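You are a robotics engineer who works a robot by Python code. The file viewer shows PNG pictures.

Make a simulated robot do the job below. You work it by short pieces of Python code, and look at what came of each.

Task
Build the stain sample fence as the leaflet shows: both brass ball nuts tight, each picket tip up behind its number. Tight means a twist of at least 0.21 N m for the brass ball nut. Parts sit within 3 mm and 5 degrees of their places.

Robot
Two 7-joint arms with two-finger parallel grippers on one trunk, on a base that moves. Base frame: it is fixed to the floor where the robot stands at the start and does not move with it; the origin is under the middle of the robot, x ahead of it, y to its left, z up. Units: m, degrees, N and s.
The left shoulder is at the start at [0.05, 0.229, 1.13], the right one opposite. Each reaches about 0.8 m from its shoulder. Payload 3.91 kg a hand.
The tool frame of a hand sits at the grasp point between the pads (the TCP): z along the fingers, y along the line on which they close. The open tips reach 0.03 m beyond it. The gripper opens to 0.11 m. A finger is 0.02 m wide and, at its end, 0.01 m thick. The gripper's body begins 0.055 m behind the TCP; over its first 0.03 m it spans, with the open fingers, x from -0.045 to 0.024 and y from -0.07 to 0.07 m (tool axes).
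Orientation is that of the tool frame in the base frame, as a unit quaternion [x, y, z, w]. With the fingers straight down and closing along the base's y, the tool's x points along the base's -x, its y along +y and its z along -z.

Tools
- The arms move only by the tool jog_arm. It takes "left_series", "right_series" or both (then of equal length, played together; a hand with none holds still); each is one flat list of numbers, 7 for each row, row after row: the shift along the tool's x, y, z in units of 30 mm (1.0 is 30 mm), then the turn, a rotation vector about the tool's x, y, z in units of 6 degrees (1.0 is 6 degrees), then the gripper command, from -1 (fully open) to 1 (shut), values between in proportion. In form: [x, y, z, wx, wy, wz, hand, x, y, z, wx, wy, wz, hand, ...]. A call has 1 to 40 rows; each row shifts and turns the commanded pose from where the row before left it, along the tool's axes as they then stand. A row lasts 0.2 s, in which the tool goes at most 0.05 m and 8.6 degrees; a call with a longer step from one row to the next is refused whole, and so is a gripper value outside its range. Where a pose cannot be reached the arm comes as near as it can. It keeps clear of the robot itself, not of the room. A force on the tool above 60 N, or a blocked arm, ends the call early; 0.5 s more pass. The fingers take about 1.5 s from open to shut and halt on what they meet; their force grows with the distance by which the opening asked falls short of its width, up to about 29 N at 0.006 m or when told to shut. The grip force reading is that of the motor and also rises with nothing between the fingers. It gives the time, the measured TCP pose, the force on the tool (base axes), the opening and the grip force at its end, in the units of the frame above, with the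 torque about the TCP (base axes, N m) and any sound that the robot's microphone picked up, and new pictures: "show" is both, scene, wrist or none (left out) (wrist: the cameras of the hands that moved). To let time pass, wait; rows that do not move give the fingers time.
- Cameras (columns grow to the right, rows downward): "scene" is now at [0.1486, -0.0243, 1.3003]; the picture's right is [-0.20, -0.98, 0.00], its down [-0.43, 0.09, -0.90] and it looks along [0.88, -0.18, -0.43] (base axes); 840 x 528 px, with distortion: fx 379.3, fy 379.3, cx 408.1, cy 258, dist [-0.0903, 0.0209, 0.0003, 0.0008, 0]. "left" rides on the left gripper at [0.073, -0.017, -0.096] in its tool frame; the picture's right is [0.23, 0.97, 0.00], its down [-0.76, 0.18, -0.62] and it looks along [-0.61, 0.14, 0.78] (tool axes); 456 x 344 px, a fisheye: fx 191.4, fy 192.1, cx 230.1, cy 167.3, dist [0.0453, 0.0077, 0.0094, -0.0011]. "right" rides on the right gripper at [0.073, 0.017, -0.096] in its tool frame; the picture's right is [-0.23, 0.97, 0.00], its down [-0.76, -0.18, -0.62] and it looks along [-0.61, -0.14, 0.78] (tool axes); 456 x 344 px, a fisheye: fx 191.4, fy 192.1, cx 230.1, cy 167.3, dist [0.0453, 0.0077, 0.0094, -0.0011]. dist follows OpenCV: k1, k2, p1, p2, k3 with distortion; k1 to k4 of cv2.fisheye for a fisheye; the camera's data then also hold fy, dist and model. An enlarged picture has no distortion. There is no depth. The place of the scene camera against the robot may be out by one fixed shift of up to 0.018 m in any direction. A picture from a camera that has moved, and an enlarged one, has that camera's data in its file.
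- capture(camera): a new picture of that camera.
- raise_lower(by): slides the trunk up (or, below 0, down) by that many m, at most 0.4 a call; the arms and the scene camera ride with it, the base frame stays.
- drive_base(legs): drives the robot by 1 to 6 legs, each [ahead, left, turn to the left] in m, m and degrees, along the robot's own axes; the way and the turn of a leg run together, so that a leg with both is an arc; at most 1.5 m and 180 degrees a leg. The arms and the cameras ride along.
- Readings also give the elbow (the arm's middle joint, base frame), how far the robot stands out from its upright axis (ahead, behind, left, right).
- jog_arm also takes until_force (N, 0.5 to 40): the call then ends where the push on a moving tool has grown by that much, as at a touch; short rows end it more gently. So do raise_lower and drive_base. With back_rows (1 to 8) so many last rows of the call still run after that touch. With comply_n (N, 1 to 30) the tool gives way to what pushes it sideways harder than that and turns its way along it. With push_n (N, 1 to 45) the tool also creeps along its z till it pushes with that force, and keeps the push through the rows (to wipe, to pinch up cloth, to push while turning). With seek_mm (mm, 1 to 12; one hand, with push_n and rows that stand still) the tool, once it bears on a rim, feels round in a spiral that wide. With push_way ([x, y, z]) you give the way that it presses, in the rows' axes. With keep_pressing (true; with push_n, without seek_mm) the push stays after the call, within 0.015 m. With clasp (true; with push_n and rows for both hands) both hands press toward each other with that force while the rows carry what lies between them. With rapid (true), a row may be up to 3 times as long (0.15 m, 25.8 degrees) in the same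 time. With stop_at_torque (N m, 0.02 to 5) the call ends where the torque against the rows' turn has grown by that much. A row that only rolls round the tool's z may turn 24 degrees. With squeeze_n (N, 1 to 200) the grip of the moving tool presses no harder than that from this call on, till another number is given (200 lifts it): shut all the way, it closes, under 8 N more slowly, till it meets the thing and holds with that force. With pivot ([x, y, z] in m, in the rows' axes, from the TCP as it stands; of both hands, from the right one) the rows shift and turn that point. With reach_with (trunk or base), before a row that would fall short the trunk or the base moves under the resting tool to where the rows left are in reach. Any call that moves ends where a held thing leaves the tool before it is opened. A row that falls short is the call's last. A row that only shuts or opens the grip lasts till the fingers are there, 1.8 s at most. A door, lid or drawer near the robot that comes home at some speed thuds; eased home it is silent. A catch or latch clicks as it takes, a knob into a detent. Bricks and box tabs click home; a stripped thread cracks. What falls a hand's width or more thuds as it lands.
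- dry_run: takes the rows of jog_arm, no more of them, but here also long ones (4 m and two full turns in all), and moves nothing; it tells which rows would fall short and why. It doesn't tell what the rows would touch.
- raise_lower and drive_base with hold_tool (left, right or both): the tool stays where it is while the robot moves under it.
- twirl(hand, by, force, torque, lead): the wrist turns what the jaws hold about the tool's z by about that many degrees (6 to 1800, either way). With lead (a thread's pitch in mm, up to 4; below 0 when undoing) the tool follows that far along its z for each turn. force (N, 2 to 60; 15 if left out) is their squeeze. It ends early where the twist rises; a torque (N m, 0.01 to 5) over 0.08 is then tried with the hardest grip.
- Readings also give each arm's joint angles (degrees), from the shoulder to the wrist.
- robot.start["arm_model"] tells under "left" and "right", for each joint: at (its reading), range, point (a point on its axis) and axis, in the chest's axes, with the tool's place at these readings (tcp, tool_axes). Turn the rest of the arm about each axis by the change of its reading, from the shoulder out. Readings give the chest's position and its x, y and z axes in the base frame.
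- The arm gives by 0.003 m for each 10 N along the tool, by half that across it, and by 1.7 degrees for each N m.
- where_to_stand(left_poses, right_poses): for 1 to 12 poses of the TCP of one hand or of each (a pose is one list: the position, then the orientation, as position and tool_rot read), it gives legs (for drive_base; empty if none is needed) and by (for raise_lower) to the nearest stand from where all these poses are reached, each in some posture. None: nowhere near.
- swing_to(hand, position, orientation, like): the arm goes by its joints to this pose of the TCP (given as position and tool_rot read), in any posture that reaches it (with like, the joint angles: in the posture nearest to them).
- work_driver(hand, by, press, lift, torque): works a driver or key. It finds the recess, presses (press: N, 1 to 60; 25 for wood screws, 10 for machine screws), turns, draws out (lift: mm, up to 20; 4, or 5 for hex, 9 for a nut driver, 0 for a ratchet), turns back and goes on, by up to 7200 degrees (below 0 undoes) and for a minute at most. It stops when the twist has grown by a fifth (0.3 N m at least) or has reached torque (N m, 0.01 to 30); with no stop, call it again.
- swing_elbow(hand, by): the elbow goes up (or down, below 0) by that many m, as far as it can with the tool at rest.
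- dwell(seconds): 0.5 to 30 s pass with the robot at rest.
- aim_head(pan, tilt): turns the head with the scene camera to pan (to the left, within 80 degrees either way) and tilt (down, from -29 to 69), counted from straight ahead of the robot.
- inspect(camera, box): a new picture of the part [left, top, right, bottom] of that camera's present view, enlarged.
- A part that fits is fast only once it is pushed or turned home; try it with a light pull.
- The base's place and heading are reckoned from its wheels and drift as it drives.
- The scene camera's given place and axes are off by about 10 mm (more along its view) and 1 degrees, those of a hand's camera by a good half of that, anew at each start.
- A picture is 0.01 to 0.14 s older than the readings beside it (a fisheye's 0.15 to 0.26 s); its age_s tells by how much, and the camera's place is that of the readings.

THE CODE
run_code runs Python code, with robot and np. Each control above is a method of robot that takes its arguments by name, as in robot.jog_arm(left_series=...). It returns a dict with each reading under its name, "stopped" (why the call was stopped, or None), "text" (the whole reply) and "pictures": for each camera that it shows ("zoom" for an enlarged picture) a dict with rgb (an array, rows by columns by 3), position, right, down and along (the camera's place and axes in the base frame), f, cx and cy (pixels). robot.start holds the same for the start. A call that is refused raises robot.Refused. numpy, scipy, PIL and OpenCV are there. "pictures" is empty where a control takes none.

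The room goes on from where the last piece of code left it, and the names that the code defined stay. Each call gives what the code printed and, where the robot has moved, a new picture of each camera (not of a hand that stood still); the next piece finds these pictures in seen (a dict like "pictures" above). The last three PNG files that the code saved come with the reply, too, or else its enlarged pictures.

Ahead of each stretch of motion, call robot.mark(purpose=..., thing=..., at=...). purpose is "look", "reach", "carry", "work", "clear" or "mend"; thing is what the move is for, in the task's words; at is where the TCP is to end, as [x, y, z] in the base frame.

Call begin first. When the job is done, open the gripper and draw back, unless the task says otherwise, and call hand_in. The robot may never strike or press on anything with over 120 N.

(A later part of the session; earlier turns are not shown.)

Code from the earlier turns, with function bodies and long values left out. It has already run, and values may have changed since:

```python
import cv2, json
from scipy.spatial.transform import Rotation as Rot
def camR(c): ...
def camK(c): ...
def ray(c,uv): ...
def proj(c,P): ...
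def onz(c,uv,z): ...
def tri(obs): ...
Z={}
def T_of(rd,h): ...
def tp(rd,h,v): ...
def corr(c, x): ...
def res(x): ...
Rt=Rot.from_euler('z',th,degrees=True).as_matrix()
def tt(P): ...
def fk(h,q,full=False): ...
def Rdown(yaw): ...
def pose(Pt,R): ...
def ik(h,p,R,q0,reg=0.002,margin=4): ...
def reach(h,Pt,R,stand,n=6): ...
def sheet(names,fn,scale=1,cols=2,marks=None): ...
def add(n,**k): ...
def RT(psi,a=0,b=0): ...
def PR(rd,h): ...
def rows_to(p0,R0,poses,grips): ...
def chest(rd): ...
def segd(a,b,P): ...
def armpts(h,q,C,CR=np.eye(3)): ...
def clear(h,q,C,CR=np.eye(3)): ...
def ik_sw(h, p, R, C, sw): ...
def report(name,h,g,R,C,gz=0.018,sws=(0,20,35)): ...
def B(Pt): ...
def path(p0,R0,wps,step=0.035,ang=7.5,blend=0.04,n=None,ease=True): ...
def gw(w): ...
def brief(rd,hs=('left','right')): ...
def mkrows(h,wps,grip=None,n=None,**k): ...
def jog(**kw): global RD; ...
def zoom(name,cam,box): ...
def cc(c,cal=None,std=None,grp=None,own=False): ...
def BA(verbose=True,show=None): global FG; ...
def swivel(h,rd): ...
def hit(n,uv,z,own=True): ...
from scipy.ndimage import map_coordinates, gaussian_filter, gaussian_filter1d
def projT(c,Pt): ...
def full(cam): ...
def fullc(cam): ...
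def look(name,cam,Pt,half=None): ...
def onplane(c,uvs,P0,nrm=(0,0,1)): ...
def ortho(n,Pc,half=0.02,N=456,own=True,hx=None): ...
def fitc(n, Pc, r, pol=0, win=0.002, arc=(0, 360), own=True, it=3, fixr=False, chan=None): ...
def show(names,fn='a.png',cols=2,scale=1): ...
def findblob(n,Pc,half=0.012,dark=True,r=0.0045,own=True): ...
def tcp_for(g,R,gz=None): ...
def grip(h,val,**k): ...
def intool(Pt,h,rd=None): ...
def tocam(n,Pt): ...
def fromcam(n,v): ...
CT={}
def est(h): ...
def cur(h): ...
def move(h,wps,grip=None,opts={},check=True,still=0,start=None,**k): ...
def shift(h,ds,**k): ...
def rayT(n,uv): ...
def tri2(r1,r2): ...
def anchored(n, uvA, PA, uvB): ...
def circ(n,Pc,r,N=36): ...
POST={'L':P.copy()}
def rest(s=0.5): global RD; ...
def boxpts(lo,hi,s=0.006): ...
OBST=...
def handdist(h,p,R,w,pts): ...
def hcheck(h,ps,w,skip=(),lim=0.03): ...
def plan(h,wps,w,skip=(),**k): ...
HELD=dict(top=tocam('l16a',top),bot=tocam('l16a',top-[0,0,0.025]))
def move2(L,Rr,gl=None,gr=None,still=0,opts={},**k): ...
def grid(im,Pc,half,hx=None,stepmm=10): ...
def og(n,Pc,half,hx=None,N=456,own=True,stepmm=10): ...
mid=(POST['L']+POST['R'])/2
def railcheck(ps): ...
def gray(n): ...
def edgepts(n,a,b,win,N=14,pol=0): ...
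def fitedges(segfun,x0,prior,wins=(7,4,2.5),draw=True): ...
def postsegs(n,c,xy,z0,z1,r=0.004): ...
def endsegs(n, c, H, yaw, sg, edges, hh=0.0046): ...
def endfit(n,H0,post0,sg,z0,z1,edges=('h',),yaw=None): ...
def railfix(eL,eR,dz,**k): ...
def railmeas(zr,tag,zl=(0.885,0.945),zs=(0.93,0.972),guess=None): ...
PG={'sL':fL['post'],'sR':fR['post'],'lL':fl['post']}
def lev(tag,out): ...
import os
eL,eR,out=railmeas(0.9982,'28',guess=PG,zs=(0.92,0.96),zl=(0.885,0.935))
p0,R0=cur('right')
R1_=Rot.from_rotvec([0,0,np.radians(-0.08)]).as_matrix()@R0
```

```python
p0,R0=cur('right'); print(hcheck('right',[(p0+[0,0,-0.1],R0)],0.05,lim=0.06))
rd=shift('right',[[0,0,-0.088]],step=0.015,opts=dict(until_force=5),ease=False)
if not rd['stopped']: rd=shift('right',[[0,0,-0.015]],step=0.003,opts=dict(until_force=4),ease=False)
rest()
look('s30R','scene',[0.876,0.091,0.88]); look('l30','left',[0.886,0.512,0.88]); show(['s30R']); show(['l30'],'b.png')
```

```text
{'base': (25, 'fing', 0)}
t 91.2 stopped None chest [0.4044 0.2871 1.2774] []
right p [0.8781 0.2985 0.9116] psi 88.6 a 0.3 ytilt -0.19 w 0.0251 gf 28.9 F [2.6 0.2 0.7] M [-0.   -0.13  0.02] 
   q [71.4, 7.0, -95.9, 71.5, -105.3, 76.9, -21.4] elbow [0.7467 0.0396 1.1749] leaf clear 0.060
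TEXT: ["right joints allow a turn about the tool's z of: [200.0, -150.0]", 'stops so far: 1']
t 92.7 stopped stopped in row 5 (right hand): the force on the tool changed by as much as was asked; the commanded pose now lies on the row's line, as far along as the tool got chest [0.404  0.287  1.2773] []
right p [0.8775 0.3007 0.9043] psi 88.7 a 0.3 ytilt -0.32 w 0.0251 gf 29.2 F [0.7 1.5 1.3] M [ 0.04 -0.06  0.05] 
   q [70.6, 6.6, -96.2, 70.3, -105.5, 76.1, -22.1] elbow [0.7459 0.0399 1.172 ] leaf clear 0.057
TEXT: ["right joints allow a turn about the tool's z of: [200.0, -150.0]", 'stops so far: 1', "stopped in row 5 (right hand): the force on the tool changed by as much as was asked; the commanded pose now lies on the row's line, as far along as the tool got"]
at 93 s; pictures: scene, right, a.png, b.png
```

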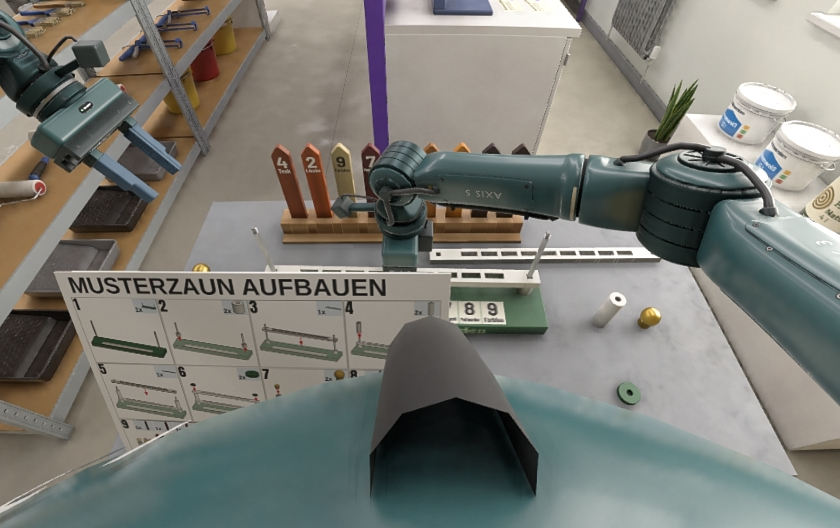

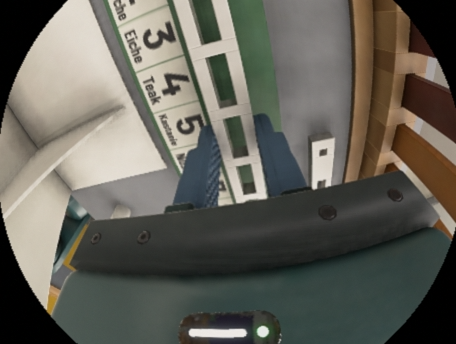

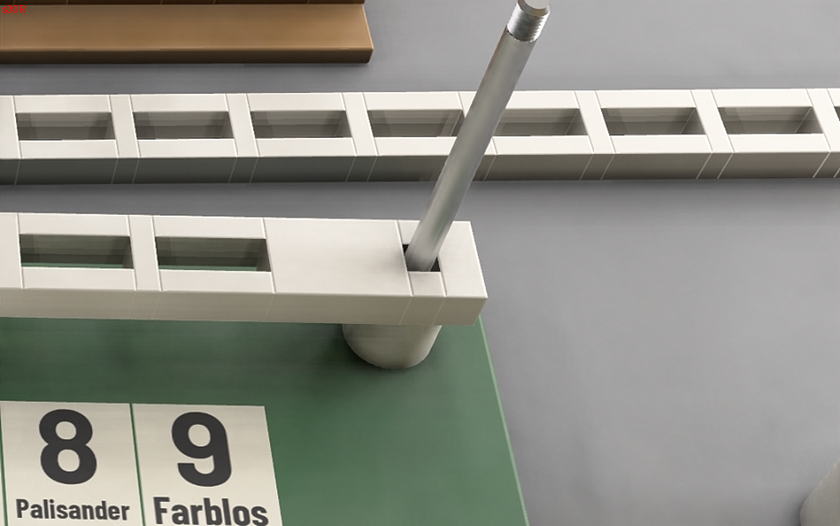

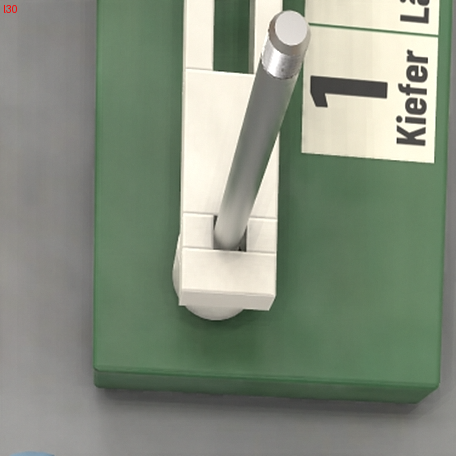

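```python
OBST['rail1']=np.array([[mid[0]+0.0227*t+u,mid[1]+t,0.880] for t in np.linspace(-0.226,0.226,50) for u in(-0.013,0.013)])
OBST['rail2']=boxpts([0.953,-0.205,0.83],[0.979,0.247,0.832],0.013)
RL=RT(88,32); topA=np.array([0.668,0.186,0.891])
def tcp_long(top,R): return np.array(top)-[0,0,0.017]-0.012*R[:,2]
p0,R0=cur('right')
wps=[(p0+[0,-0.02,0.10],R0),([0.86,0.14,1.07],RT(88,12)),([0.73,0.11,1.03],RT(88,28)),(tcp_long(topA+[0,0,0.06],RL),RL)]
plan('right',wps,0.048,blend=0.05); print(hcheck('right',[(tcp_long(topA,RL),RL)],0.048,skip=['loA'],lim=0.05))
robot.mark(purpose="clear", thing="lower rail", at=B(wps[0][0]))
grip('right',gw(0.048))
robot.mark(purpose="reach", thing="long spacer", at=B(tcp_long(topA,RL)))
move('right',wps,blend=0.05,still=3)
look('r31','right',topA); P=findblob('r31',topA,half=0.008); print(fitc('r31',P,0.0045,1),fitc('r31',P,0.013,-1)); show(['r31'])
```

```text
17 rows {'loA': (22, 'fing', 16), 'rail1': (12, 'fing', 0)}
{'leaf': (33, 'cam', 0)}
t 94.0 stopped None chest [0.4042 0.2871 1.2774] []
right p [0.8785 0.2993 0.9048] psi 88.0 a 0.3 ytilt -0.32 w 0.0486 gf 0.1 F [-1.   0.5  0.1] M [0.01 0.01 0.01] 
   q [70.6, 6.7, -96.1, 70.3, -105.5, 76.1, -21.6] elbow [0.7477 0.0411 1.172 ] leaf clear 0.058
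TEXT: ["right joints allow a turn about the tool's z of: [200.0, -150.0]", 'stops so far: 1']
t 98.1 stopped None chest [0.4042 0.2871 1.2779] []
right p [0.6685 0.1792 0.9415] psi 88.5 a 31.8 ytilt 0.14 w 0.0486 gf 0.1 F [-0.5  0.6 -0.1] M [-0.02  0.    0.  ] 
   q [51.5, 60.8, -91.4, 134.3, -120.7, 47.9, -14.7] elbow [ 0.5864 -0.2036  1.176 ] leaf clear 0.070
TEXT: ["right joints allow a turn about the tool's z of: [240.0, -200.0]", 'stops so far: 1']
(array([0.6639, 0.1871, 0.891 ]), np.float64(4.96), 0.59) (array([0.6638, 0.1874, 0.891 ]), np.float64(13.14), 0.79)
at 98 s; pictures: scene, right, a.png
```

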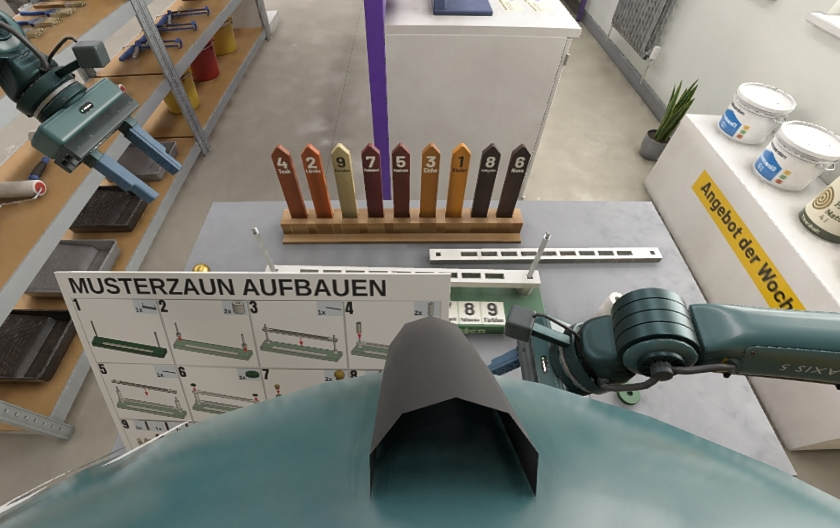

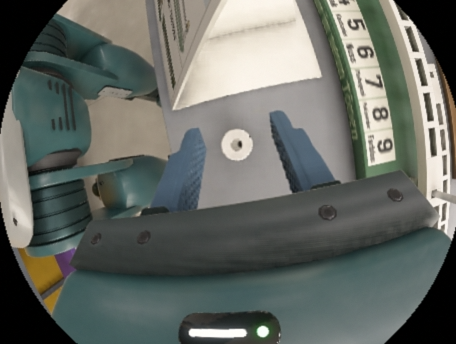

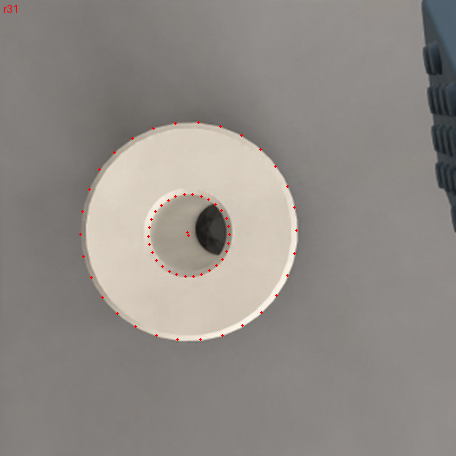

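```python
def camtool(h,c=None):
    c=c or fullc(h); Rc=Rt.T@camR(c)@CT[h][1].T; return tt(c['position'])-Rc@CT[h][0],Rc
p,Rc=camtool('left',Z['l16a']); print('left held in camtool',Rc.T@(fromcam('l16a',HELD['top'])-p)*1000)
c=cc('r22a',own=True)
x=fitedges(lambda x:[('r22a',*projT(c,[[x[0]+s*x[2]+x[1]*(y+0.034),y,0.8325] for y in(-0.015,0.035)])) for s in(1,-1)],[0.7618,-0.005,0.013],np.array([.01,.05,.002]),wins=(12,5,3))
p,Rc=camtool('right',Z['r22a']); print(x,'right rail in camtool',Rc.T@(np.array([x[0],-0.034,0.8325])-p)*1000)
YC={'left':float((camtool('left',Z['l16a'])[1].T@(fromcam('l16a',HELD['top'])-camtool('left',Z['l16a'])[0]))[1]),'right':float((Rc.T@(np.array([x[0],-0.034,0.8325])-p))[1])}; print(YC)
def goal_shift(h,P,gz,dzv=0.0):
    # shift that brings the tool point (0,centre,gz) to dzv below P
    p,Rc=camtool(h); return np.array(P)-[0,0,dzv]-(p+Rc@np.array([0,YC[h],gz]))
PA=hit('r31',projT(cc('r31',own=True),[0.6638,0.1873,0.891]),0.893)
d=goal_shift('right',PA,0.012,0.017); print(PA,d)
assert abs(YC['right'])<0.002
shift('right',[[d[0],d[1],d[2]*0.3],d],step=0.015,opts=dict(until_force=5),still=1)
grip('right',1)
look('r32','right',PA,half=36); P=findblob('r32',PA,half=0.004); print(fitc('r32',P,0.013,-1,arc=(30,150),fixr=True),fitc('r32',P,0.013,-1,arc=(0,360))); show(['r32'],scale=1.5)
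```

```text
left held in camtool [-0.8818 -1.7606 16.9994]
edge pts 28 median px 0.0
[ 0.7622 -0.0039  0.013 ] right rail in camtool [ 0.2779  0.406  19.2154]
{'left': -0.0017605594838351441, 'right': 0.0004060072686421094}
[0.664  0.1873 0.893 ] [-0.0034  0.0013 -0.0553]
t 100.9 stopped None chest [0.4042 0.2871 1.2779] []
right p [0.6656 0.1814 0.8863] psi 88.5 a 31.8 ytilt 0.14 w 0.0486 gf 0.1 F [0.2 0.3 0.3] M [ 0.02 -0.   -0.02] 
   q [45.4, 57.3, -93.5, 126.5, -126.4, 42.5, -16.6] elbow [ 0.5831 -0.1933  1.1464] leaf clear 0.064
TEXT: ["right joints allow a turn about the tool's z of: [250.0, -210.0]", 'stops so far: 1']
t 101.7 stopped None chest [0.4042 0.2871 1.2779] []
right p [0.6656 0.1814 0.8863] psi 88.5 a 31.8 ytilt 0.14 w 0.025 gf 29.1 F [-0.5 -0.2  0.4] M [-0.01 -0.   -0.02] 
   q [45.4, 57.3, -93.5, 126.5, -126.4, 42.5, -16.6] elbow [ 0.5831 -0.1933  1.1464] leaf clear 0.064
TEXT: ["right joints allow a turn about the tool's z of: [250.0, -210.0]", 'stops so far: 1']
(array([0.6664, 0.1866, 0.893 ]), 13.0, 0.99) (array([0.6664, 0.1867, 0.893 ]), np.float64(12.96), 0.54)
at 102 s; pictures: scene, right, a.png
```

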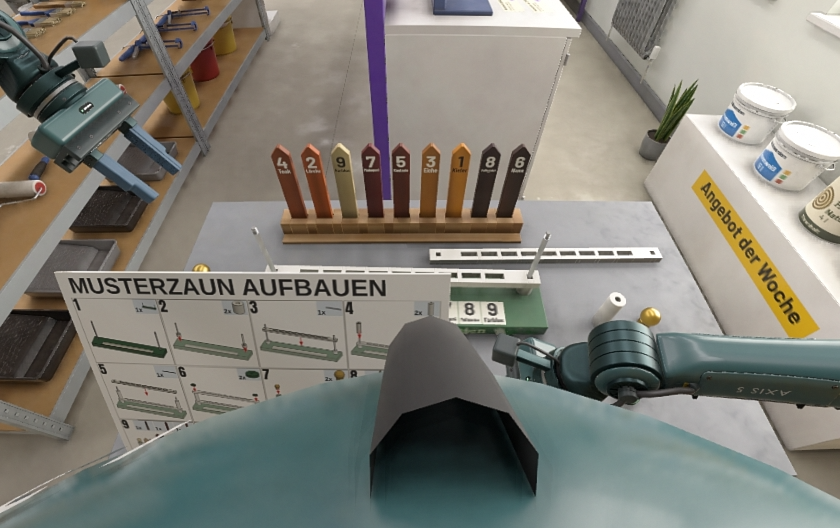

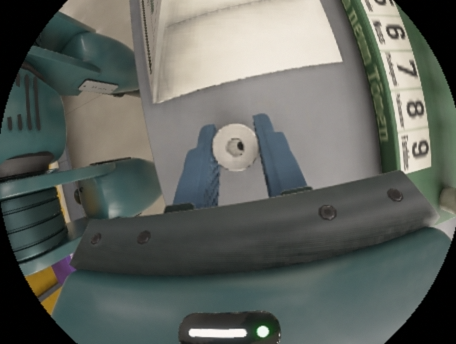

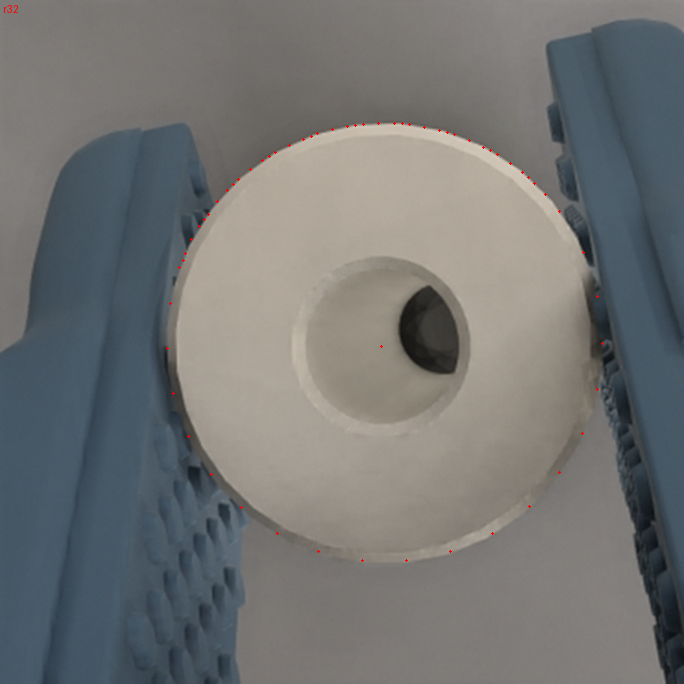

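```python
top=np.array([0.6664,0.18665,0.893]); fb=fitc('r32',hit('r32',(444/1.5,329/1.5),0.8187),0.0045,1,win=0.001,arc=(125,235),fixr=True); print(fb,(fb[0]-top)*1000)
HELD=dict(top=tocam('r32',top),bot=tocam('r32',fb[0]-[0,0,0.0007])); show(['r32'],'b.png')
def held_off(h,key):
    c=fullc(h); p,Rc=camtool(h); return Rc.T@(fromcam(c,HELD[key])-p)
def tcp_held(h,key,P,R): return np.array(P)-R@held_off(h,key)
ax=held_off('right','top')-held_off('right','bot'); aH=np.degrees(np.arctan2(ax[0],-ax[2])); print('tilt for upright',aH,np.degrees(np.arcsin(ax[1]/np.linalg.norm(ax))))
RP=RT(78,aH); dirv=np.array([np.cos(np.radians(78)),np.sin(np.radians(78)),0]); PL=np.array([0.886,0.511,0.992])
del OBST['loA']
p0,R0=cur('right'); end=tcp_held('right','bot',PL-0.036*dirv+[0,0,0.011],RP)
wps=[(p0+[0,-0.015,0.10],R0),([0.80,0.16,1.10],RT(85,aH)),([0.875,0.26,1.10],RT(80,aH)),(end,RP)]
plan('right',wps,0.026,blend=0.06)
robot.mark(purpose="carry", thing="long spacer", at=B(tcp_held('right','bot',[0.886,0.511,0.881],RP)))
move('right',wps,blend=0.06,still=3)
top=fromcam(fullc('right'),HELD['top']); bot=fromcam(fullc('right'),HELD['bot']); print(top,bot)
look('r33','right',PL); P=findblob('r33',PL,half=0.006,dark=False,r=0.003); pf=fitc('r33',P,0.003,-1,win=0.0008); print(pf)
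look('r33b','right',top,half=36); circ('r33b',bot+[0,0,0.0007],0.0045); circ('r33b',top,0.013); look('s33','scene',PL+[0,0,0.03])
show(['r33','r33b']); show(['s33'],'b.png')
```

```text
(array([0.6659, 0.1866, 0.8187]), 4.5, 1.0) [ -0.5041  -0.0278 -74.3   ]
tilt for upright 31.878840329273853 0.5562617792172143
20 rows {}
t 106.3 stopped None chest [0.4042 0.2871 1.277 ] []
right p [0.8772 0.4719 1.0737] psi 78.0 a 31.8 ytilt 0.09 w 0.025 gf 29.4 F [ 0.8 -0.6 -0.5] M [-0.01  0.02 -0.01] 
   q [79.6, -2.0, -84.2, 74.0, -100.1, 61.3, -3.4] elbow [0.7619 0.0885 1.2244] leaf clear 0.090
TEXT: ["right joints allow a turn about the tool's z of: [180.0, -170.0]", 'stops so far: 1']
[0.8771 0.4755 1.0799] [0.8765 0.4754 1.0049]
(array([0.8895, 0.5051, 0.992 ]), np.float64(3.11), 0.37)
at 106 s; pictures: scene, right, a.png, b.png
```

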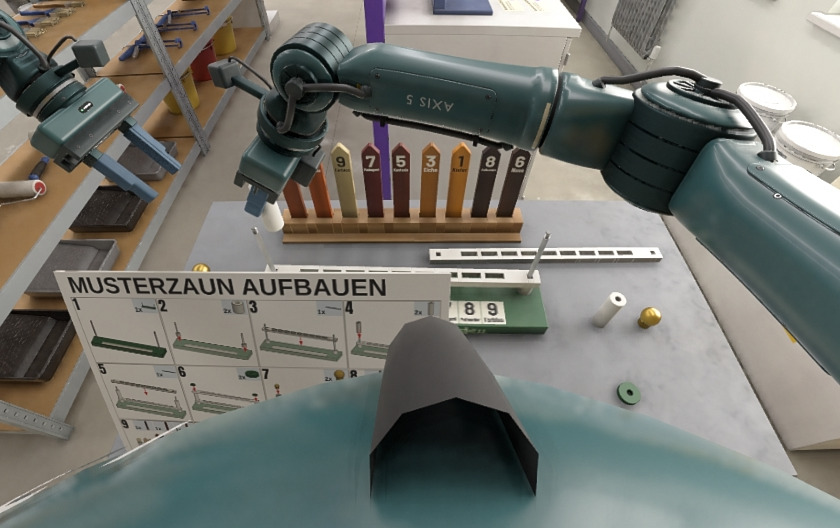

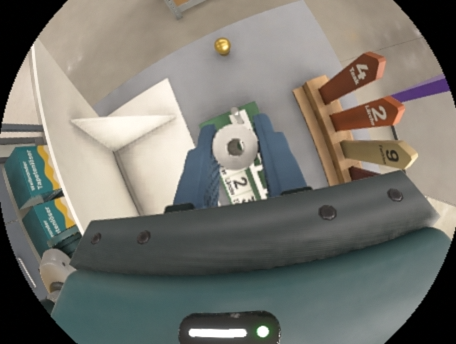

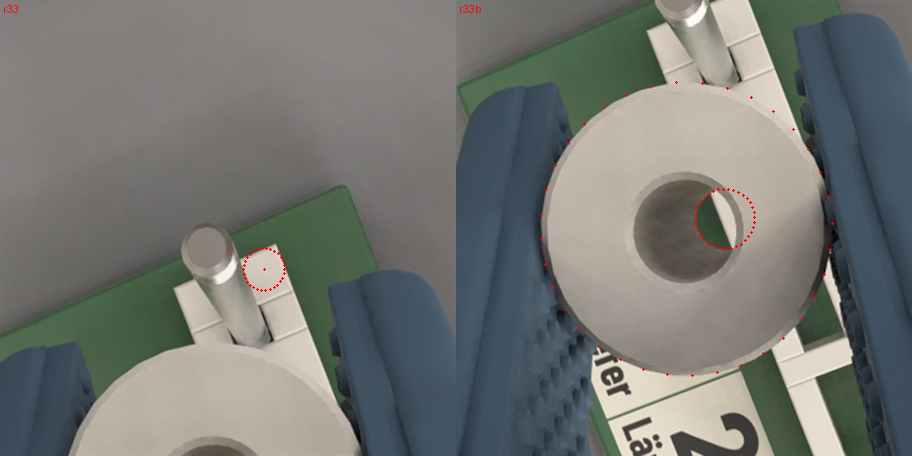

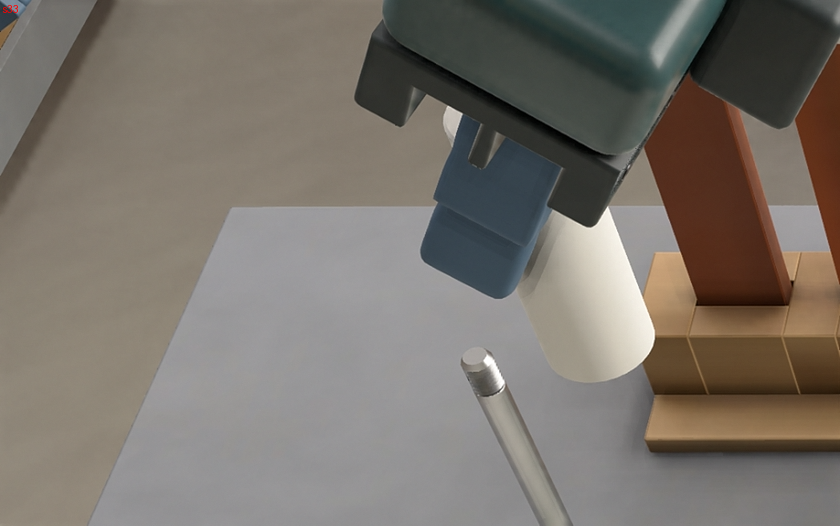

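```python
Z['r33']['ov']=[]
pf=fitc('r33',hit('r33',(206,248),0.992),0.003,0,win=0.0005); print(pf); d=pf[0]-bot+[0,0,0.005]; print(d)
assert pf[2]>0.6
shift('right',d,step=0.014,still=3)
top=fromcam(fullc('right'),HELD['top']); bot=fromcam(fullc('right'),HELD['bot']); print(top,bot)
look('r34','right',bot,half=20); circ('r34',bot-[0,0,0.005],0.003); look('s34','scene',PL+[0,0,0.0]); look('l34','left',PL+[0,0,0.01])
def cylfit(n,cxy,pxy,zc,zp,rc=0.013):
    c=cc(n,own=True)
    x=fitedges(lambda x:postsegs(n,c,x[:2],*zc,x[4])+postsegs(n,c,x[2:4],*zp,x[5]),np.r_[cxy[:2],pxy[:2],rc,0.004],np.array([.003,.003,.003,.003,.001,.001]),wins=(12,5,2.5))
    v=x[2:4]-tt(c['position'])[:2]; v/=np.linalg.norm(v); l=np.array([-v[1],v[0]]); print(n,'l',l,'lat',(x[:2]-x[2:4])@l*1000,'r',x[4:]*1000); return l,(x[:2]-x[2:4])@l
a=cylfit('s34',[0.886,0.51],[0.886,0.51],(0.999,1.012),(0.94,0.975))
b=cylfit('l34',[0.888,0.513],[0.888,0.513],(0.999,1.025),(0.93,0.965))
print('offset',np.linalg.solve([a[0],b[0]],[a[1],b[1]])*1000)
show(['r33','r34','l34'],cols=3); show(['s34'],'b.png')
```

```text
(array([0.8827, 0.5118, 0.992 ]), np.float64(3.0), 0.99)
[ 0.0062  0.0364 -0.0079]
t 108.0 stopped None chest [0.4042 0.2871 1.277 ] []
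right p [0.8822 0.5076 1.064 ] psi 78.0 a 31.8 ytilt 0.09 w 0.025 gf 28.7 F [-0.  -1.  -0.4] M [-0.02  0.   -0.01] 
   q [79.0, -9.6, -84.4, 63.4, -99.6, 60.2, -6.7] elbow [0.752  0.1278 1.2211] leaf clear 0.092
TEXT: ["right joints allow a turn about the tool's z of: [180.0, -160.0]", 'stops so far: 1']
[0.8848 0.5107 1.0697] [0.8841 0.5106 0.9947]
edge pts 56 median px 0.02
s34 l [-0.5162  0.8564] lat -0.42303743763974727 r [12.8626  3.9495]
edge pts 56 median px 0.26
l34 l [ 0.9575 -0.2886] lat 0.33918780991542363 r [12.7518  3.8662]
offset [ 0.251  -0.3427]
at 108 s; pictures: scene, right, a.png, b.png
```

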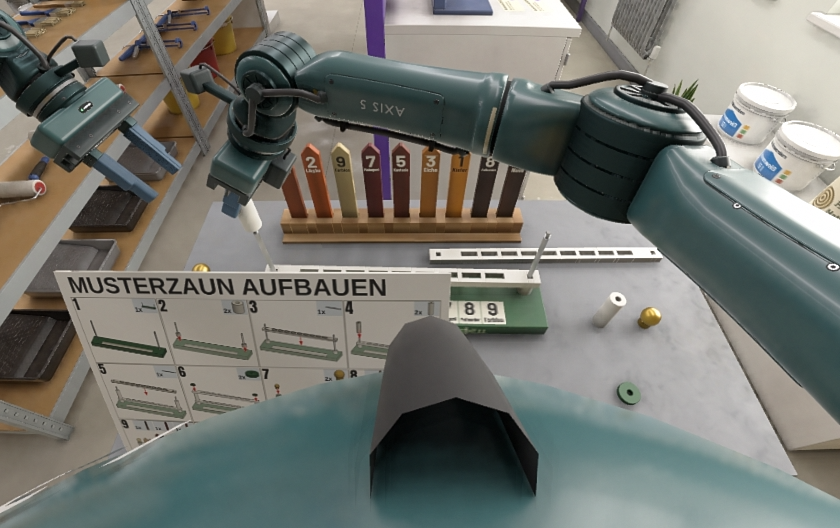

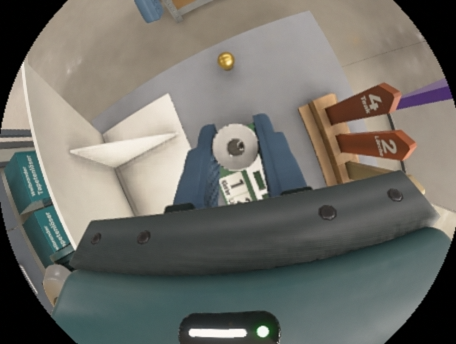

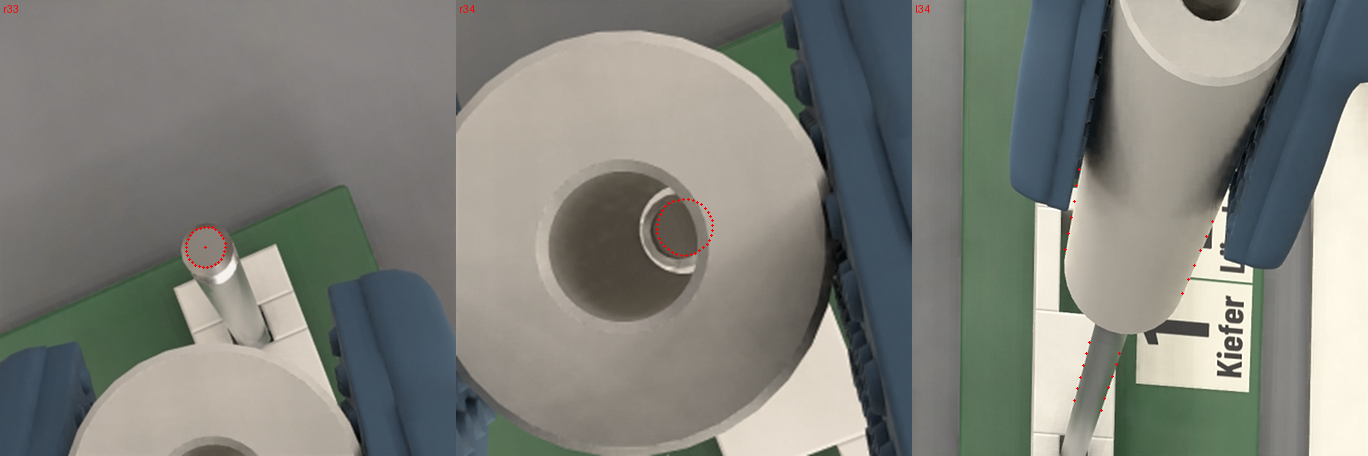

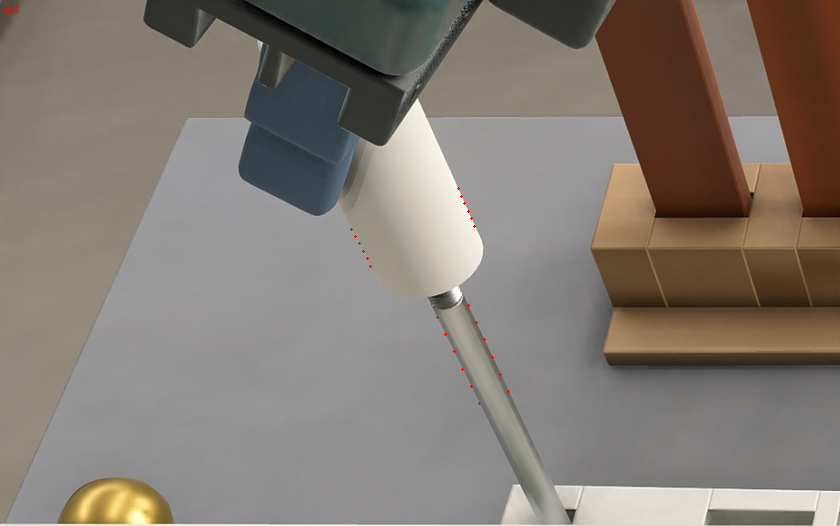

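```python
def slide(h,e,first,total,f=7,flast=5):
    e=np.array([e[0],e[1],0.]); rd=shift(h,[e+[0,0,-0.002],e+[0,0,-first]],step=0.005,blend=0.0005,opts=dict(until_force=f),ease=False)
    if rd['stopped']: return rd
    F=Rt.T@rd[h+'_wrist_force']; c=np.r_[np.clip(F[:2]*0.00025,-0.0007,0.0007)*(np.abs(F[:2])>1.2),0]
    if total-first>0.02:
        rd=shift(h,[c+[0,0,-0.005],c+[0,0,-(total-first-0.007)]],step=0.015,blend=0.001,opts=dict(until_force=f+1),ease=False)
        if rd['stopped']: return rd
        return shift(h,[[0,0,-0.012]],step=0.003,opts=dict(until_force=flast),ease=False)
    return shift(h,[c+[0,0,-(total-first+0.005)]],step=0.003,opts=dict(until_force=flast),ease=False)
slide('right',[-0.0004,0.0003],0.026,0.116)
rest(); print(fromcam(fullc('right'),HELD['bot']))
look('l35','left',[0.886,0.512,0.89]); show(['l35'])
```

```text
t 109.6 stopped None chest [0.4043 0.287  1.2771] []
right p [0.8824 0.5078 1.0389] psi 78.0 a 31.8 ytilt 0.19 w 0.025 gf 28.9 F [ 0.7  0.4 -0.9] M [-0.02  0.    0.02] 
   q [76.6, -9.9, -85.9, 62.2, -100.7, 57.9, -7.7] elbow [0.7485 0.13   1.2111] leaf clear 0.085
TEXT: ["right joints allow a turn about the tool's z of: [190.0, -160.0]", 'stops so far: 1']
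t 113.3 stopped None chest [0.4038 0.2871 1.2771] []
right p [0.8839 0.5055 0.9578] psi 78.1 a 31.8 ytilt 0.12 w 0.025 gf 29.0 F [-2.8  0.7  0. ] M [-0.03  0.03  0.03] 
   q [68.6, -12.0, -89.8, 54.4, -102.9, 50.6, -13.3] elbow [0.7351 0.1412 1.166 ] leaf clear 0.032
TEXT: ["right joints allow a turn about the tool's z of: [190.0, -160.0]", 'stops so far: 1']
t 114.5 stopped stopped in row 3 (right hand): the force on the tool changed by as much as was asked; the commanded pose now lies on the row's line, as far along as the tool got chest [0.4039 0.2871 1.277 ] []
right p [0.8835 0.5064 0.9546] psi 78.0 a 31.8 ytilt 0.09 w 0.025 gf 28.9 F [-0.8 -0.7  1. ] M [-0.02  0.01  0.02] 
   q [68.4, -12.1, -89.9, 54.3, -103.1, 50.3, -13.3] elbow [0.7333 0.1417 1.1647] leaf clear 0.030
TEXT: ["right joints allow a turn about the tool's z of: [190.0, -160.0]", 'stops so far: 1', "stopped in row 3 (right hand): the force on the tool changed by as much as was asked; the commanded pose now lies on the row's line, as far along as the tool got"]
[0.8835 0.5117 0.8857]
at 115 s; pictures: scene, right, a.png
```

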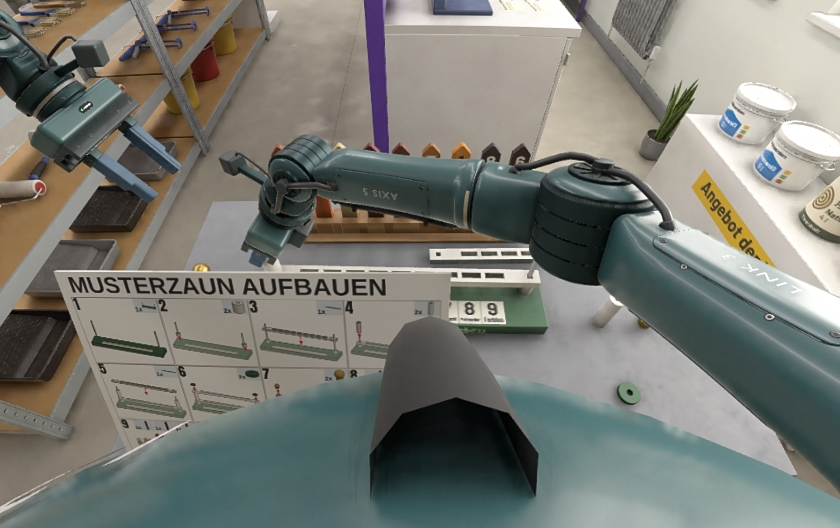

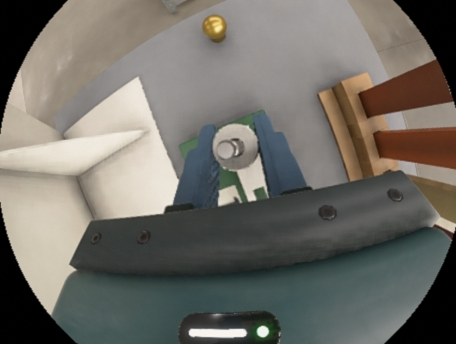

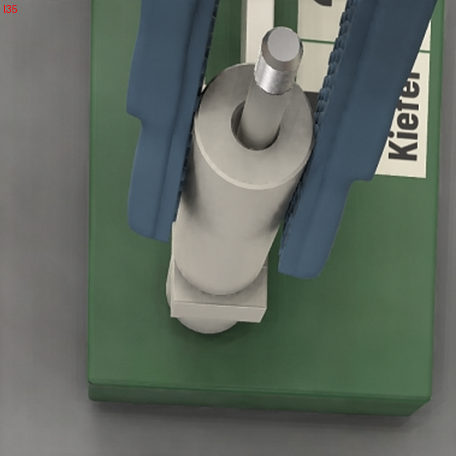

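```python
OBST['spL']=boxpts([0.873,0.498,0.95],[0.899,0.524,0.96])
p0,R0=cur('right'); RL=RT(75,32); topB=np.array([0.826,-0.041,0.893])
wps=[(p0-0.035*dirv+[0,0,0.06],R0),([0.86,0.30,1.07],R0),([0.835,0.02,1.06],RL),(tcp_long(topB+[0,0,0.055],RL),RL)]
plan('right',wps,0.048,blend=0.05); print(hcheck('right',[(tcp_long(topB,RL),RL)],0.048,skip=['loB'],lim=0.05))
robot.mark(purpose="clear", thing="long spacer", at=B(wps[0][0]))
grip('right',gw(0.048))
robot.mark(purpose="reach", thing="second long spacer", at=B(tcp_long(topB,RL)))
move('right',wps,blend=0.05,still=3)
look('r36','right',topB); P=findblob('r36',topB,half=0.008,dark=False,r=0.011); pf=fitc('r36',P,0.013,-1,win=0.004); print(pf); show(['r36'])
```

```text
21 rows {'postL': (18, 'fing', 0), 'loB': (19, 'fing', 20), 'spL': (7, 'fing', 0)}
{'nutR': (48, 'fing', 0)}
t 115.5 stopped None chest [0.4041 0.2871 1.277 ] []
right p [0.8846 0.5063 0.9546] psi 78.1 a 31.8 ytilt -0.03 w 0.0478 gf 0.1 F [ 0.3 -0.3  0.5] M [ 0.01  0.02 -0.02] 
   q [68.4, -12.2, -89.8, 53.9, -102.8, 50.4, -13.7] elbow [0.7328 0.143  1.1659] leaf clear 0.031
TEXT: ["right joints allow a turn about the tool's z of: [190.0, -160.0]", 'stops so far: 1']
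t 120.4 stopped None chest [0.4054 0.2878 1.2769] []
right p [ 0.8223 -0.0448  0.9368] psi 75.0 a 32.4 ytilt 0.19 w 0.0478 gf 0.1 F [0.6 0.8 0.4] M [-0.05  0.03  0.  ] 
   q [56.9, 75.0, -83.7, 96.8, -68.8, 49.0, -69.8] elbow [ 0.5399 -0.2349  1.2269] leaf clear 0.302
TEXT: ["right joints allow a turn about the tool's z of: [240.0, -100.0]", 'stops so far: 1']
(array([ 0.8353, -0.0328,  0.893 ]), np.float64(13.39), 0.19)
at 120 s; pictures: scene, right, a.png
```

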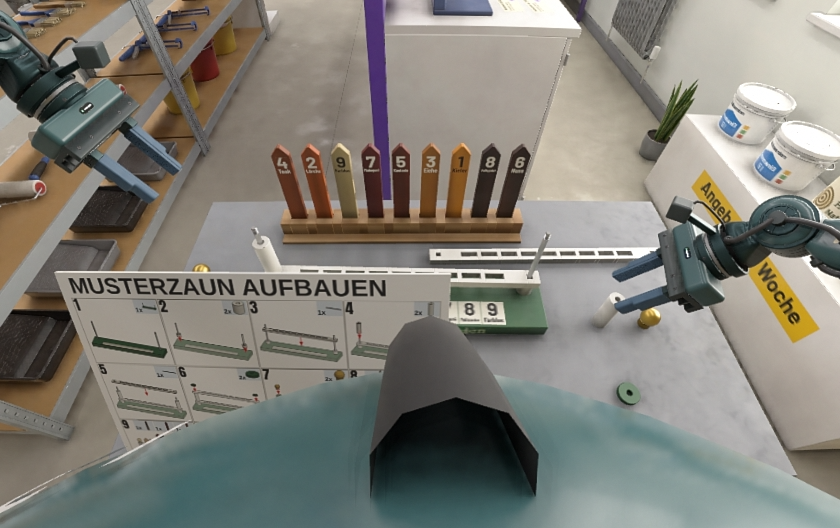

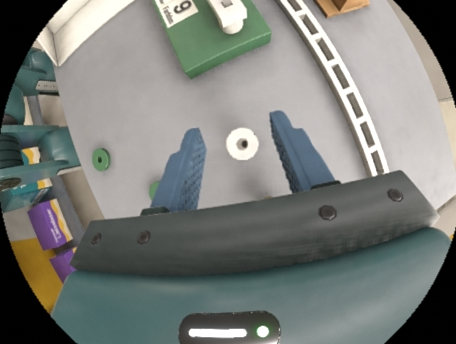

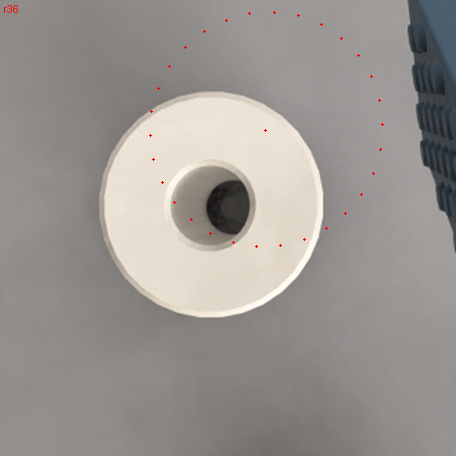

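```python
def findring(n,Pc,r,half=0.008,own=True):
    px=r/16; H=half+r*1.3; N=int(2*H/px)|1; px=2*H/(N-1); im=gaussian_filter(ortho(n,Pc,H,N=N,own=own).astype(np.float32),(0.8,0.8,0))
    k=int(r/px)+2; yy,xx=np.mgrid[-k:k+1,-k:k+1]; rr=np.hypot(xx,yy)+1e-6; ring=np.exp(-0.5*((rr-r/px)/0.8)**2)
    gy,gx=np.gradient(im,axis=(0,1)); j=(gx**2+gy**2).argmax(2)[...,None]; gx=np.take_along_axis(gx,j,2)[...,0]; gy=np.take_along_axis(gy,j,2)[...,0]
    m=np.hypot(gx,gy)+1e-6; w=np.minimum(m,4)/m**2; c2=(gx*gx-gy*gy)*w; s2=2*gx*gy*w
    a=cv2.filter2D(c2,-1,(ring*(xx*xx-yy*yy)/rr**2).astype(np.float32))+cv2.filter2D(s2,-1,(ring*2*xx*yy/rr**2).astype(np.float32)); a=a[k:-k,k:-k]
    i,j=np.unravel_index(a.argmax(),a.shape); return np.array([Pc[0]+H-(i+k)*px,Pc[1]+H-(j+k)*px,Pc[2]])
Z['r36']['ov']=[]; pf=fitc('r36',findring('r36',topB,0.013),0.013,-1,win=0.0012); print(pf); assert pf[2]>0.7
d=goal_shift('right',pf[0],0.012,0.017); print(d)
shift('right',[[d[0],d[1],d[2]*0.3],d],step=0.015,opts=dict(until_force=5),still=1)
grip('right',1)
look('r37','right',pf[0],half=36); ft=fitc('r37',findring('r37',pf[0],0.013,0.004),0.013,0,win=0.0008); print(ft)
top=ft[0]; fb=fitc('r37',top+[-0.0003,0,-0.0743],0.0045,1,win=0.0012,arc=(125,225),fixr=True); print(fb,(fb[0]-top)*1000); show(['r36','r37'])
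```

```text
(array([ 0.8258, -0.0377,  0.893 ]), np.float64(13.13), 1.0)
[ 0.0015  0.0011 -0.0528]
t 122.9 stopped None chest [0.4055 0.2877 1.2769] []
right p [ 0.8232 -0.0459  0.8851] psi 75.0 a 32.4 ytilt 0.19 w 0.0478 gf 0.0 F [-0.5  0.2  0. ] M [ 0.01 -0.01  0.03] 
   q [51.6, 69.9, -84.5, 89.7, -67.2, 44.5, -75.6] elbow [ 0.5537 -0.2293  1.2012] leaf clear 0.311
TEXT: ["right joints allow a turn about the tool's z of: [270.0, -100.0]", 'stops so far: 1']
t 123.7 stopped None chest [0.4054 0.2878 1.2769] []
right p [ 0.8231 -0.0458  0.8851] psi 75.0 a 32.4 ytilt 0.19 w 0.0251 gf 28.8 F [ 0.1 -0.9  0. ] M [ 0.   -0.01  0.07] 
   q [51.6, 69.9, -84.5, 89.8, -67.2, 44.5, -75.5] elbow [ 0.5537 -0.2293  1.2012] leaf clear 0.310
TEXT: ["right joints allow a turn about the tool's z of: [270.0, -100.0]", 'stops so far: 1']
(array([ 0.8247, -0.0401,  0.893 ]), np.float64(12.98), 0.91)
(array([ 0.8243, -0.0401,  0.8187]), 4.5, 1.0) [ -0.4246   0.0156 -74.3   ]
at 124 s; pictures: scene, right, a.png
```

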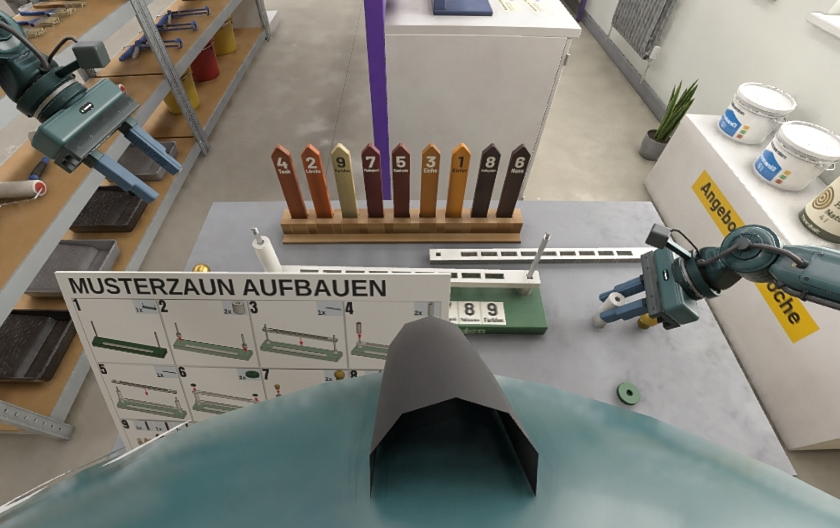

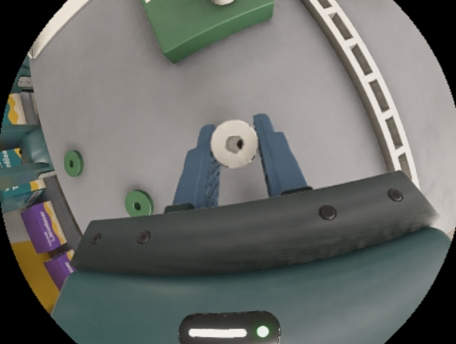

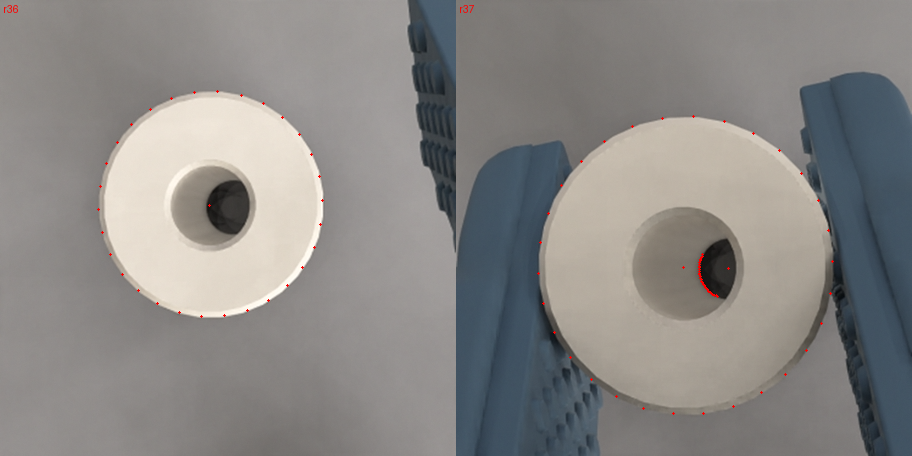

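```python
HELD=dict(top=tocam('r37',top),bot=tocam('r37',fb[0]-[0,0,0.0007])); del OBST['loB']
ax=held_off('right','top')-held_off('right','bot'); aH=np.degrees(np.arctan2(ax[0],-ax[2])); print(aH)
RP=RT(75,aH); dirv=np.array([np.cos(np.radians(75)),np.sin(np.radians(75)),0]); PRt=np.array([0.875,0.091,0.992])
p0,R0=cur('right'); end=tcp_held('right','bot',PRt-0.036*dirv+[0,0,0.011],RP)
wps=[(np.array([0.835,-0.02,1.07]),R0),(end,RP)]
plan('right',wps,0.026,blend=0.05)
robot.mark(purpose="carry", thing="second long spacer", at=B(tcp_held('right','bot',[0.875,0.091,0.884],RP)))
move('right',wps,blend=0.05,still=3)
def posttip(n,h,P0):
    look(n,h,P0); return fitc(n,findring(n,P0,0.003,0.006),0.003,0,win=0.0005)
bot=fromcam(fullc('right'),HELD['bot']); pf=posttip('r38','right',PRt); print(bot,pf); show(['r38'])
assert pf[2]>0.7 and abs(pf[1]-3)<0.15
d=pf[0]-bot+[0,0,0.005]; print(d)
shift('right',d,step=0.014,still=3)
bot=fromcam(fullc('right'),HELD['bot'])
look('r39','right',bot,half=20); circ('r39',bot-[0,0,0.005],0.003); look('s39','scene',PRt)
a=cylfit('s39',[0.876,0.0906],[0.876,0.0906],(0.999,1.012),(0.94,0.975))
show(['r38','r39']); show(['s39'],'b.png')
```

```text
32.46991501088375
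10 rows {}
t 126.4 stopped None chest [0.4052 0.2882 1.2756] []
right p [0.8654 0.0508 1.0704] psi 75.0 a 32.4 ytilt 0.19 w 0.0251 gf 29.1 F [-0.2 -0.7  0.7] M [-0.02  0.01 -0.01] 
   q [73.9, 66.5, -78.4, 105.5, -76.1, 63.2, -41.9] elbow [ 0.5914 -0.2198  1.2394] leaf clear 0.222
TEXT: ["right joints allow a turn about the tool's z of: [210.0, -130.0]", 'stops so far: 1']
[0.8667 0.0572 1.0037] (array([0.8735, 0.092 , 0.992 ]), np.float64(3.0), 0.96)
[ 0.0069  0.0348 -0.0067]
t 128.1 stopped None chest [0.4052 0.2882 1.2756] []
right p [0.8722 0.0847 1.0626] psi 75.0 a 32.4 ytilt 0.19 w 0.0251 gf 29.1 F [ 0.3 -0.3 -0.1] M [-0.03  0.02  0.  ] 
   q [73.7, 61.5, -79.1, 105.7, -79.9, 61.5, -36.6] elbow [ 0.6134 -0.2042  1.2337] leaf clear 0.193
TEXT: ["right joints allow a turn about the tool's z of: [210.0, -130.0]", 'stops so far: 1']
edge pts 56 median px 0.02
s39 l [0.5012 0.8653] lat -0.3170830416920697 r [13.0873  3.9896]
at 128 s; pictures: scene, right, a.png, b.png
```

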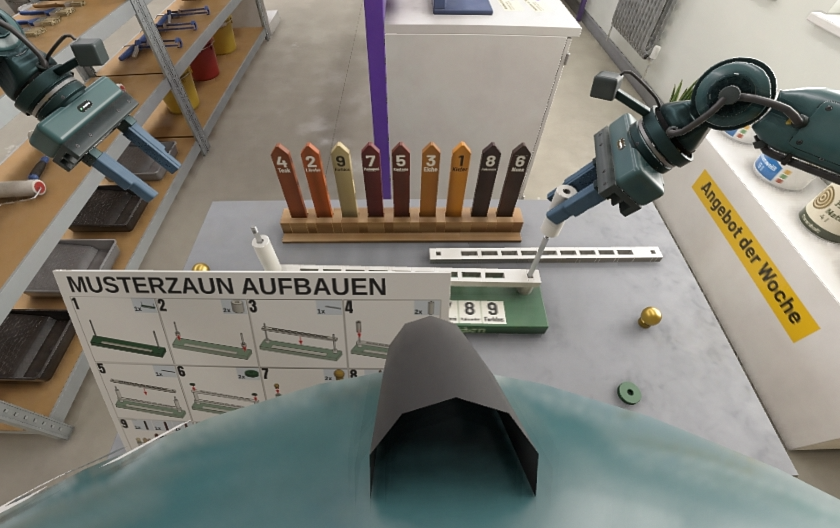

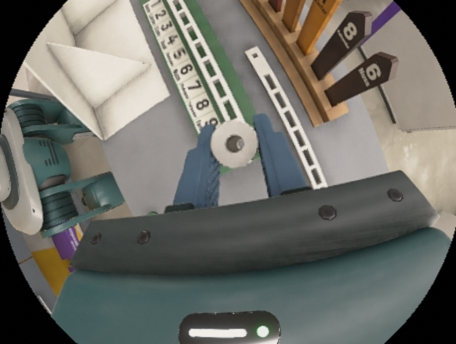

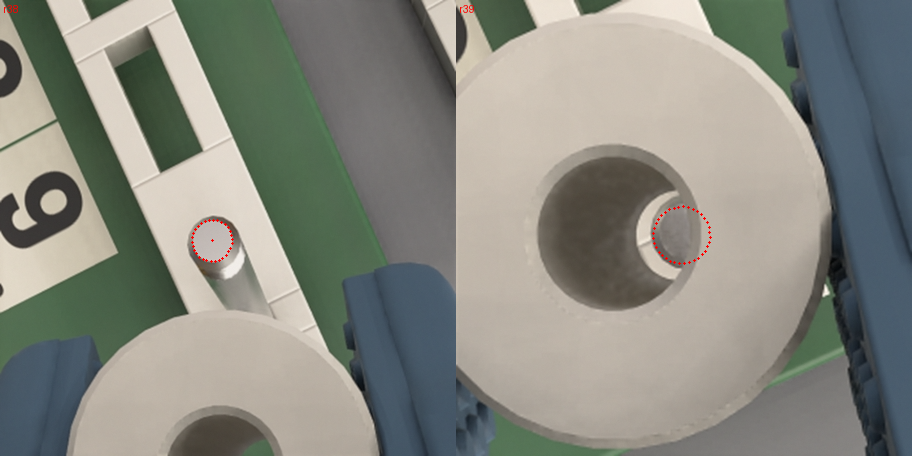

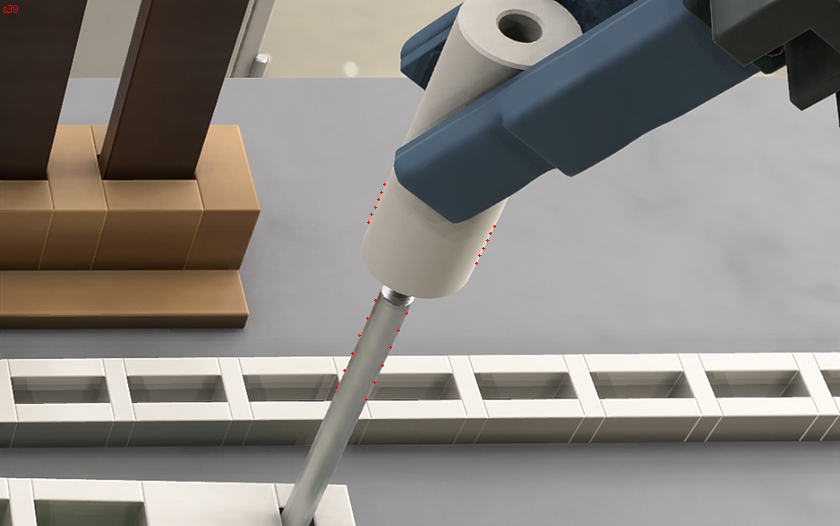

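```python
slide('right',[0.0,0.0002],0.026,0.113)
print(fromcam(fullc('right'),HELD['bot']))
look('s40','scene',[0.876,0.091,0.92]); show(['s40'])
```

```text
t 129.7 stopped None chest [0.4052 0.2881 1.2756] []
right p [0.8731 0.0854 1.0381] psi 75.0 a 32.4 ytilt 0.04 w 0.0251 gf 29.4 F [ 0.2  0.1 -0.4] M [-0.02  0.02 -0.01] 
   q [71.1, 60.8, -80.1, 104.5, -81.4, 59.0, -37.9] elbow [ 0.6144 -0.2029  1.2259] leaf clear 0.189
TEXT: ["right joints allow a turn about the tool's z of: [210.0, -130.0]", 'stops so far: 1']
t 133.2 stopped None chest [0.4051 0.2879 1.2756] []
right p [0.8737 0.0855 0.9591] psi 75.0 a 32.2 ytilt -0.30 w 0.0251 gf 29.2 F [-1.3 -0.7 -0.9] M [ 0.01 -0.01  0.03] 
   q [62.7, 57.4, -82.7, 98.5, -84.8, 51.1, -43.0] elbow [ 0.618  -0.1924  1.1952] leaf clear 0.194
TEXT: ["right joints allow a turn about the tool's z of: [210.0, -130.0]", 'stops so far: 1']
t 134.4 stopped stopped in row 4 (right hand): the force on the tool changed by as much as was asked; the commanded pose now lies on the row's line, as far along as the tool got chest [0.4055 0.2862 1.278 ] []
right p [0.8732 0.0851 0.9516] psi 75.0 a 32.1 ytilt -0.07 w 0.0251 gf 29.1 F [0.5 0.8 0.4] M [ 0.02 -0.   -0.02] 
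   q [63.3, 57.2, -84.6, 97.9, -84.4, 49.6, -43.6] elbow [ 0.6187 -0.1912  1.1948] leaf clear 0.197
TEXT: ["right joints allow a turn about the tool's z of: [210.0, -130.0]", 'stops so far: 1', "stopped in row 4 (right hand): the force on the tool changed by as much as was asked; the commanded pose now lies on the row's line, as far along as the tool got"]
[0.8733 0.0929 0.8846]
at 134 s; pictures: scene, right, a.png
```

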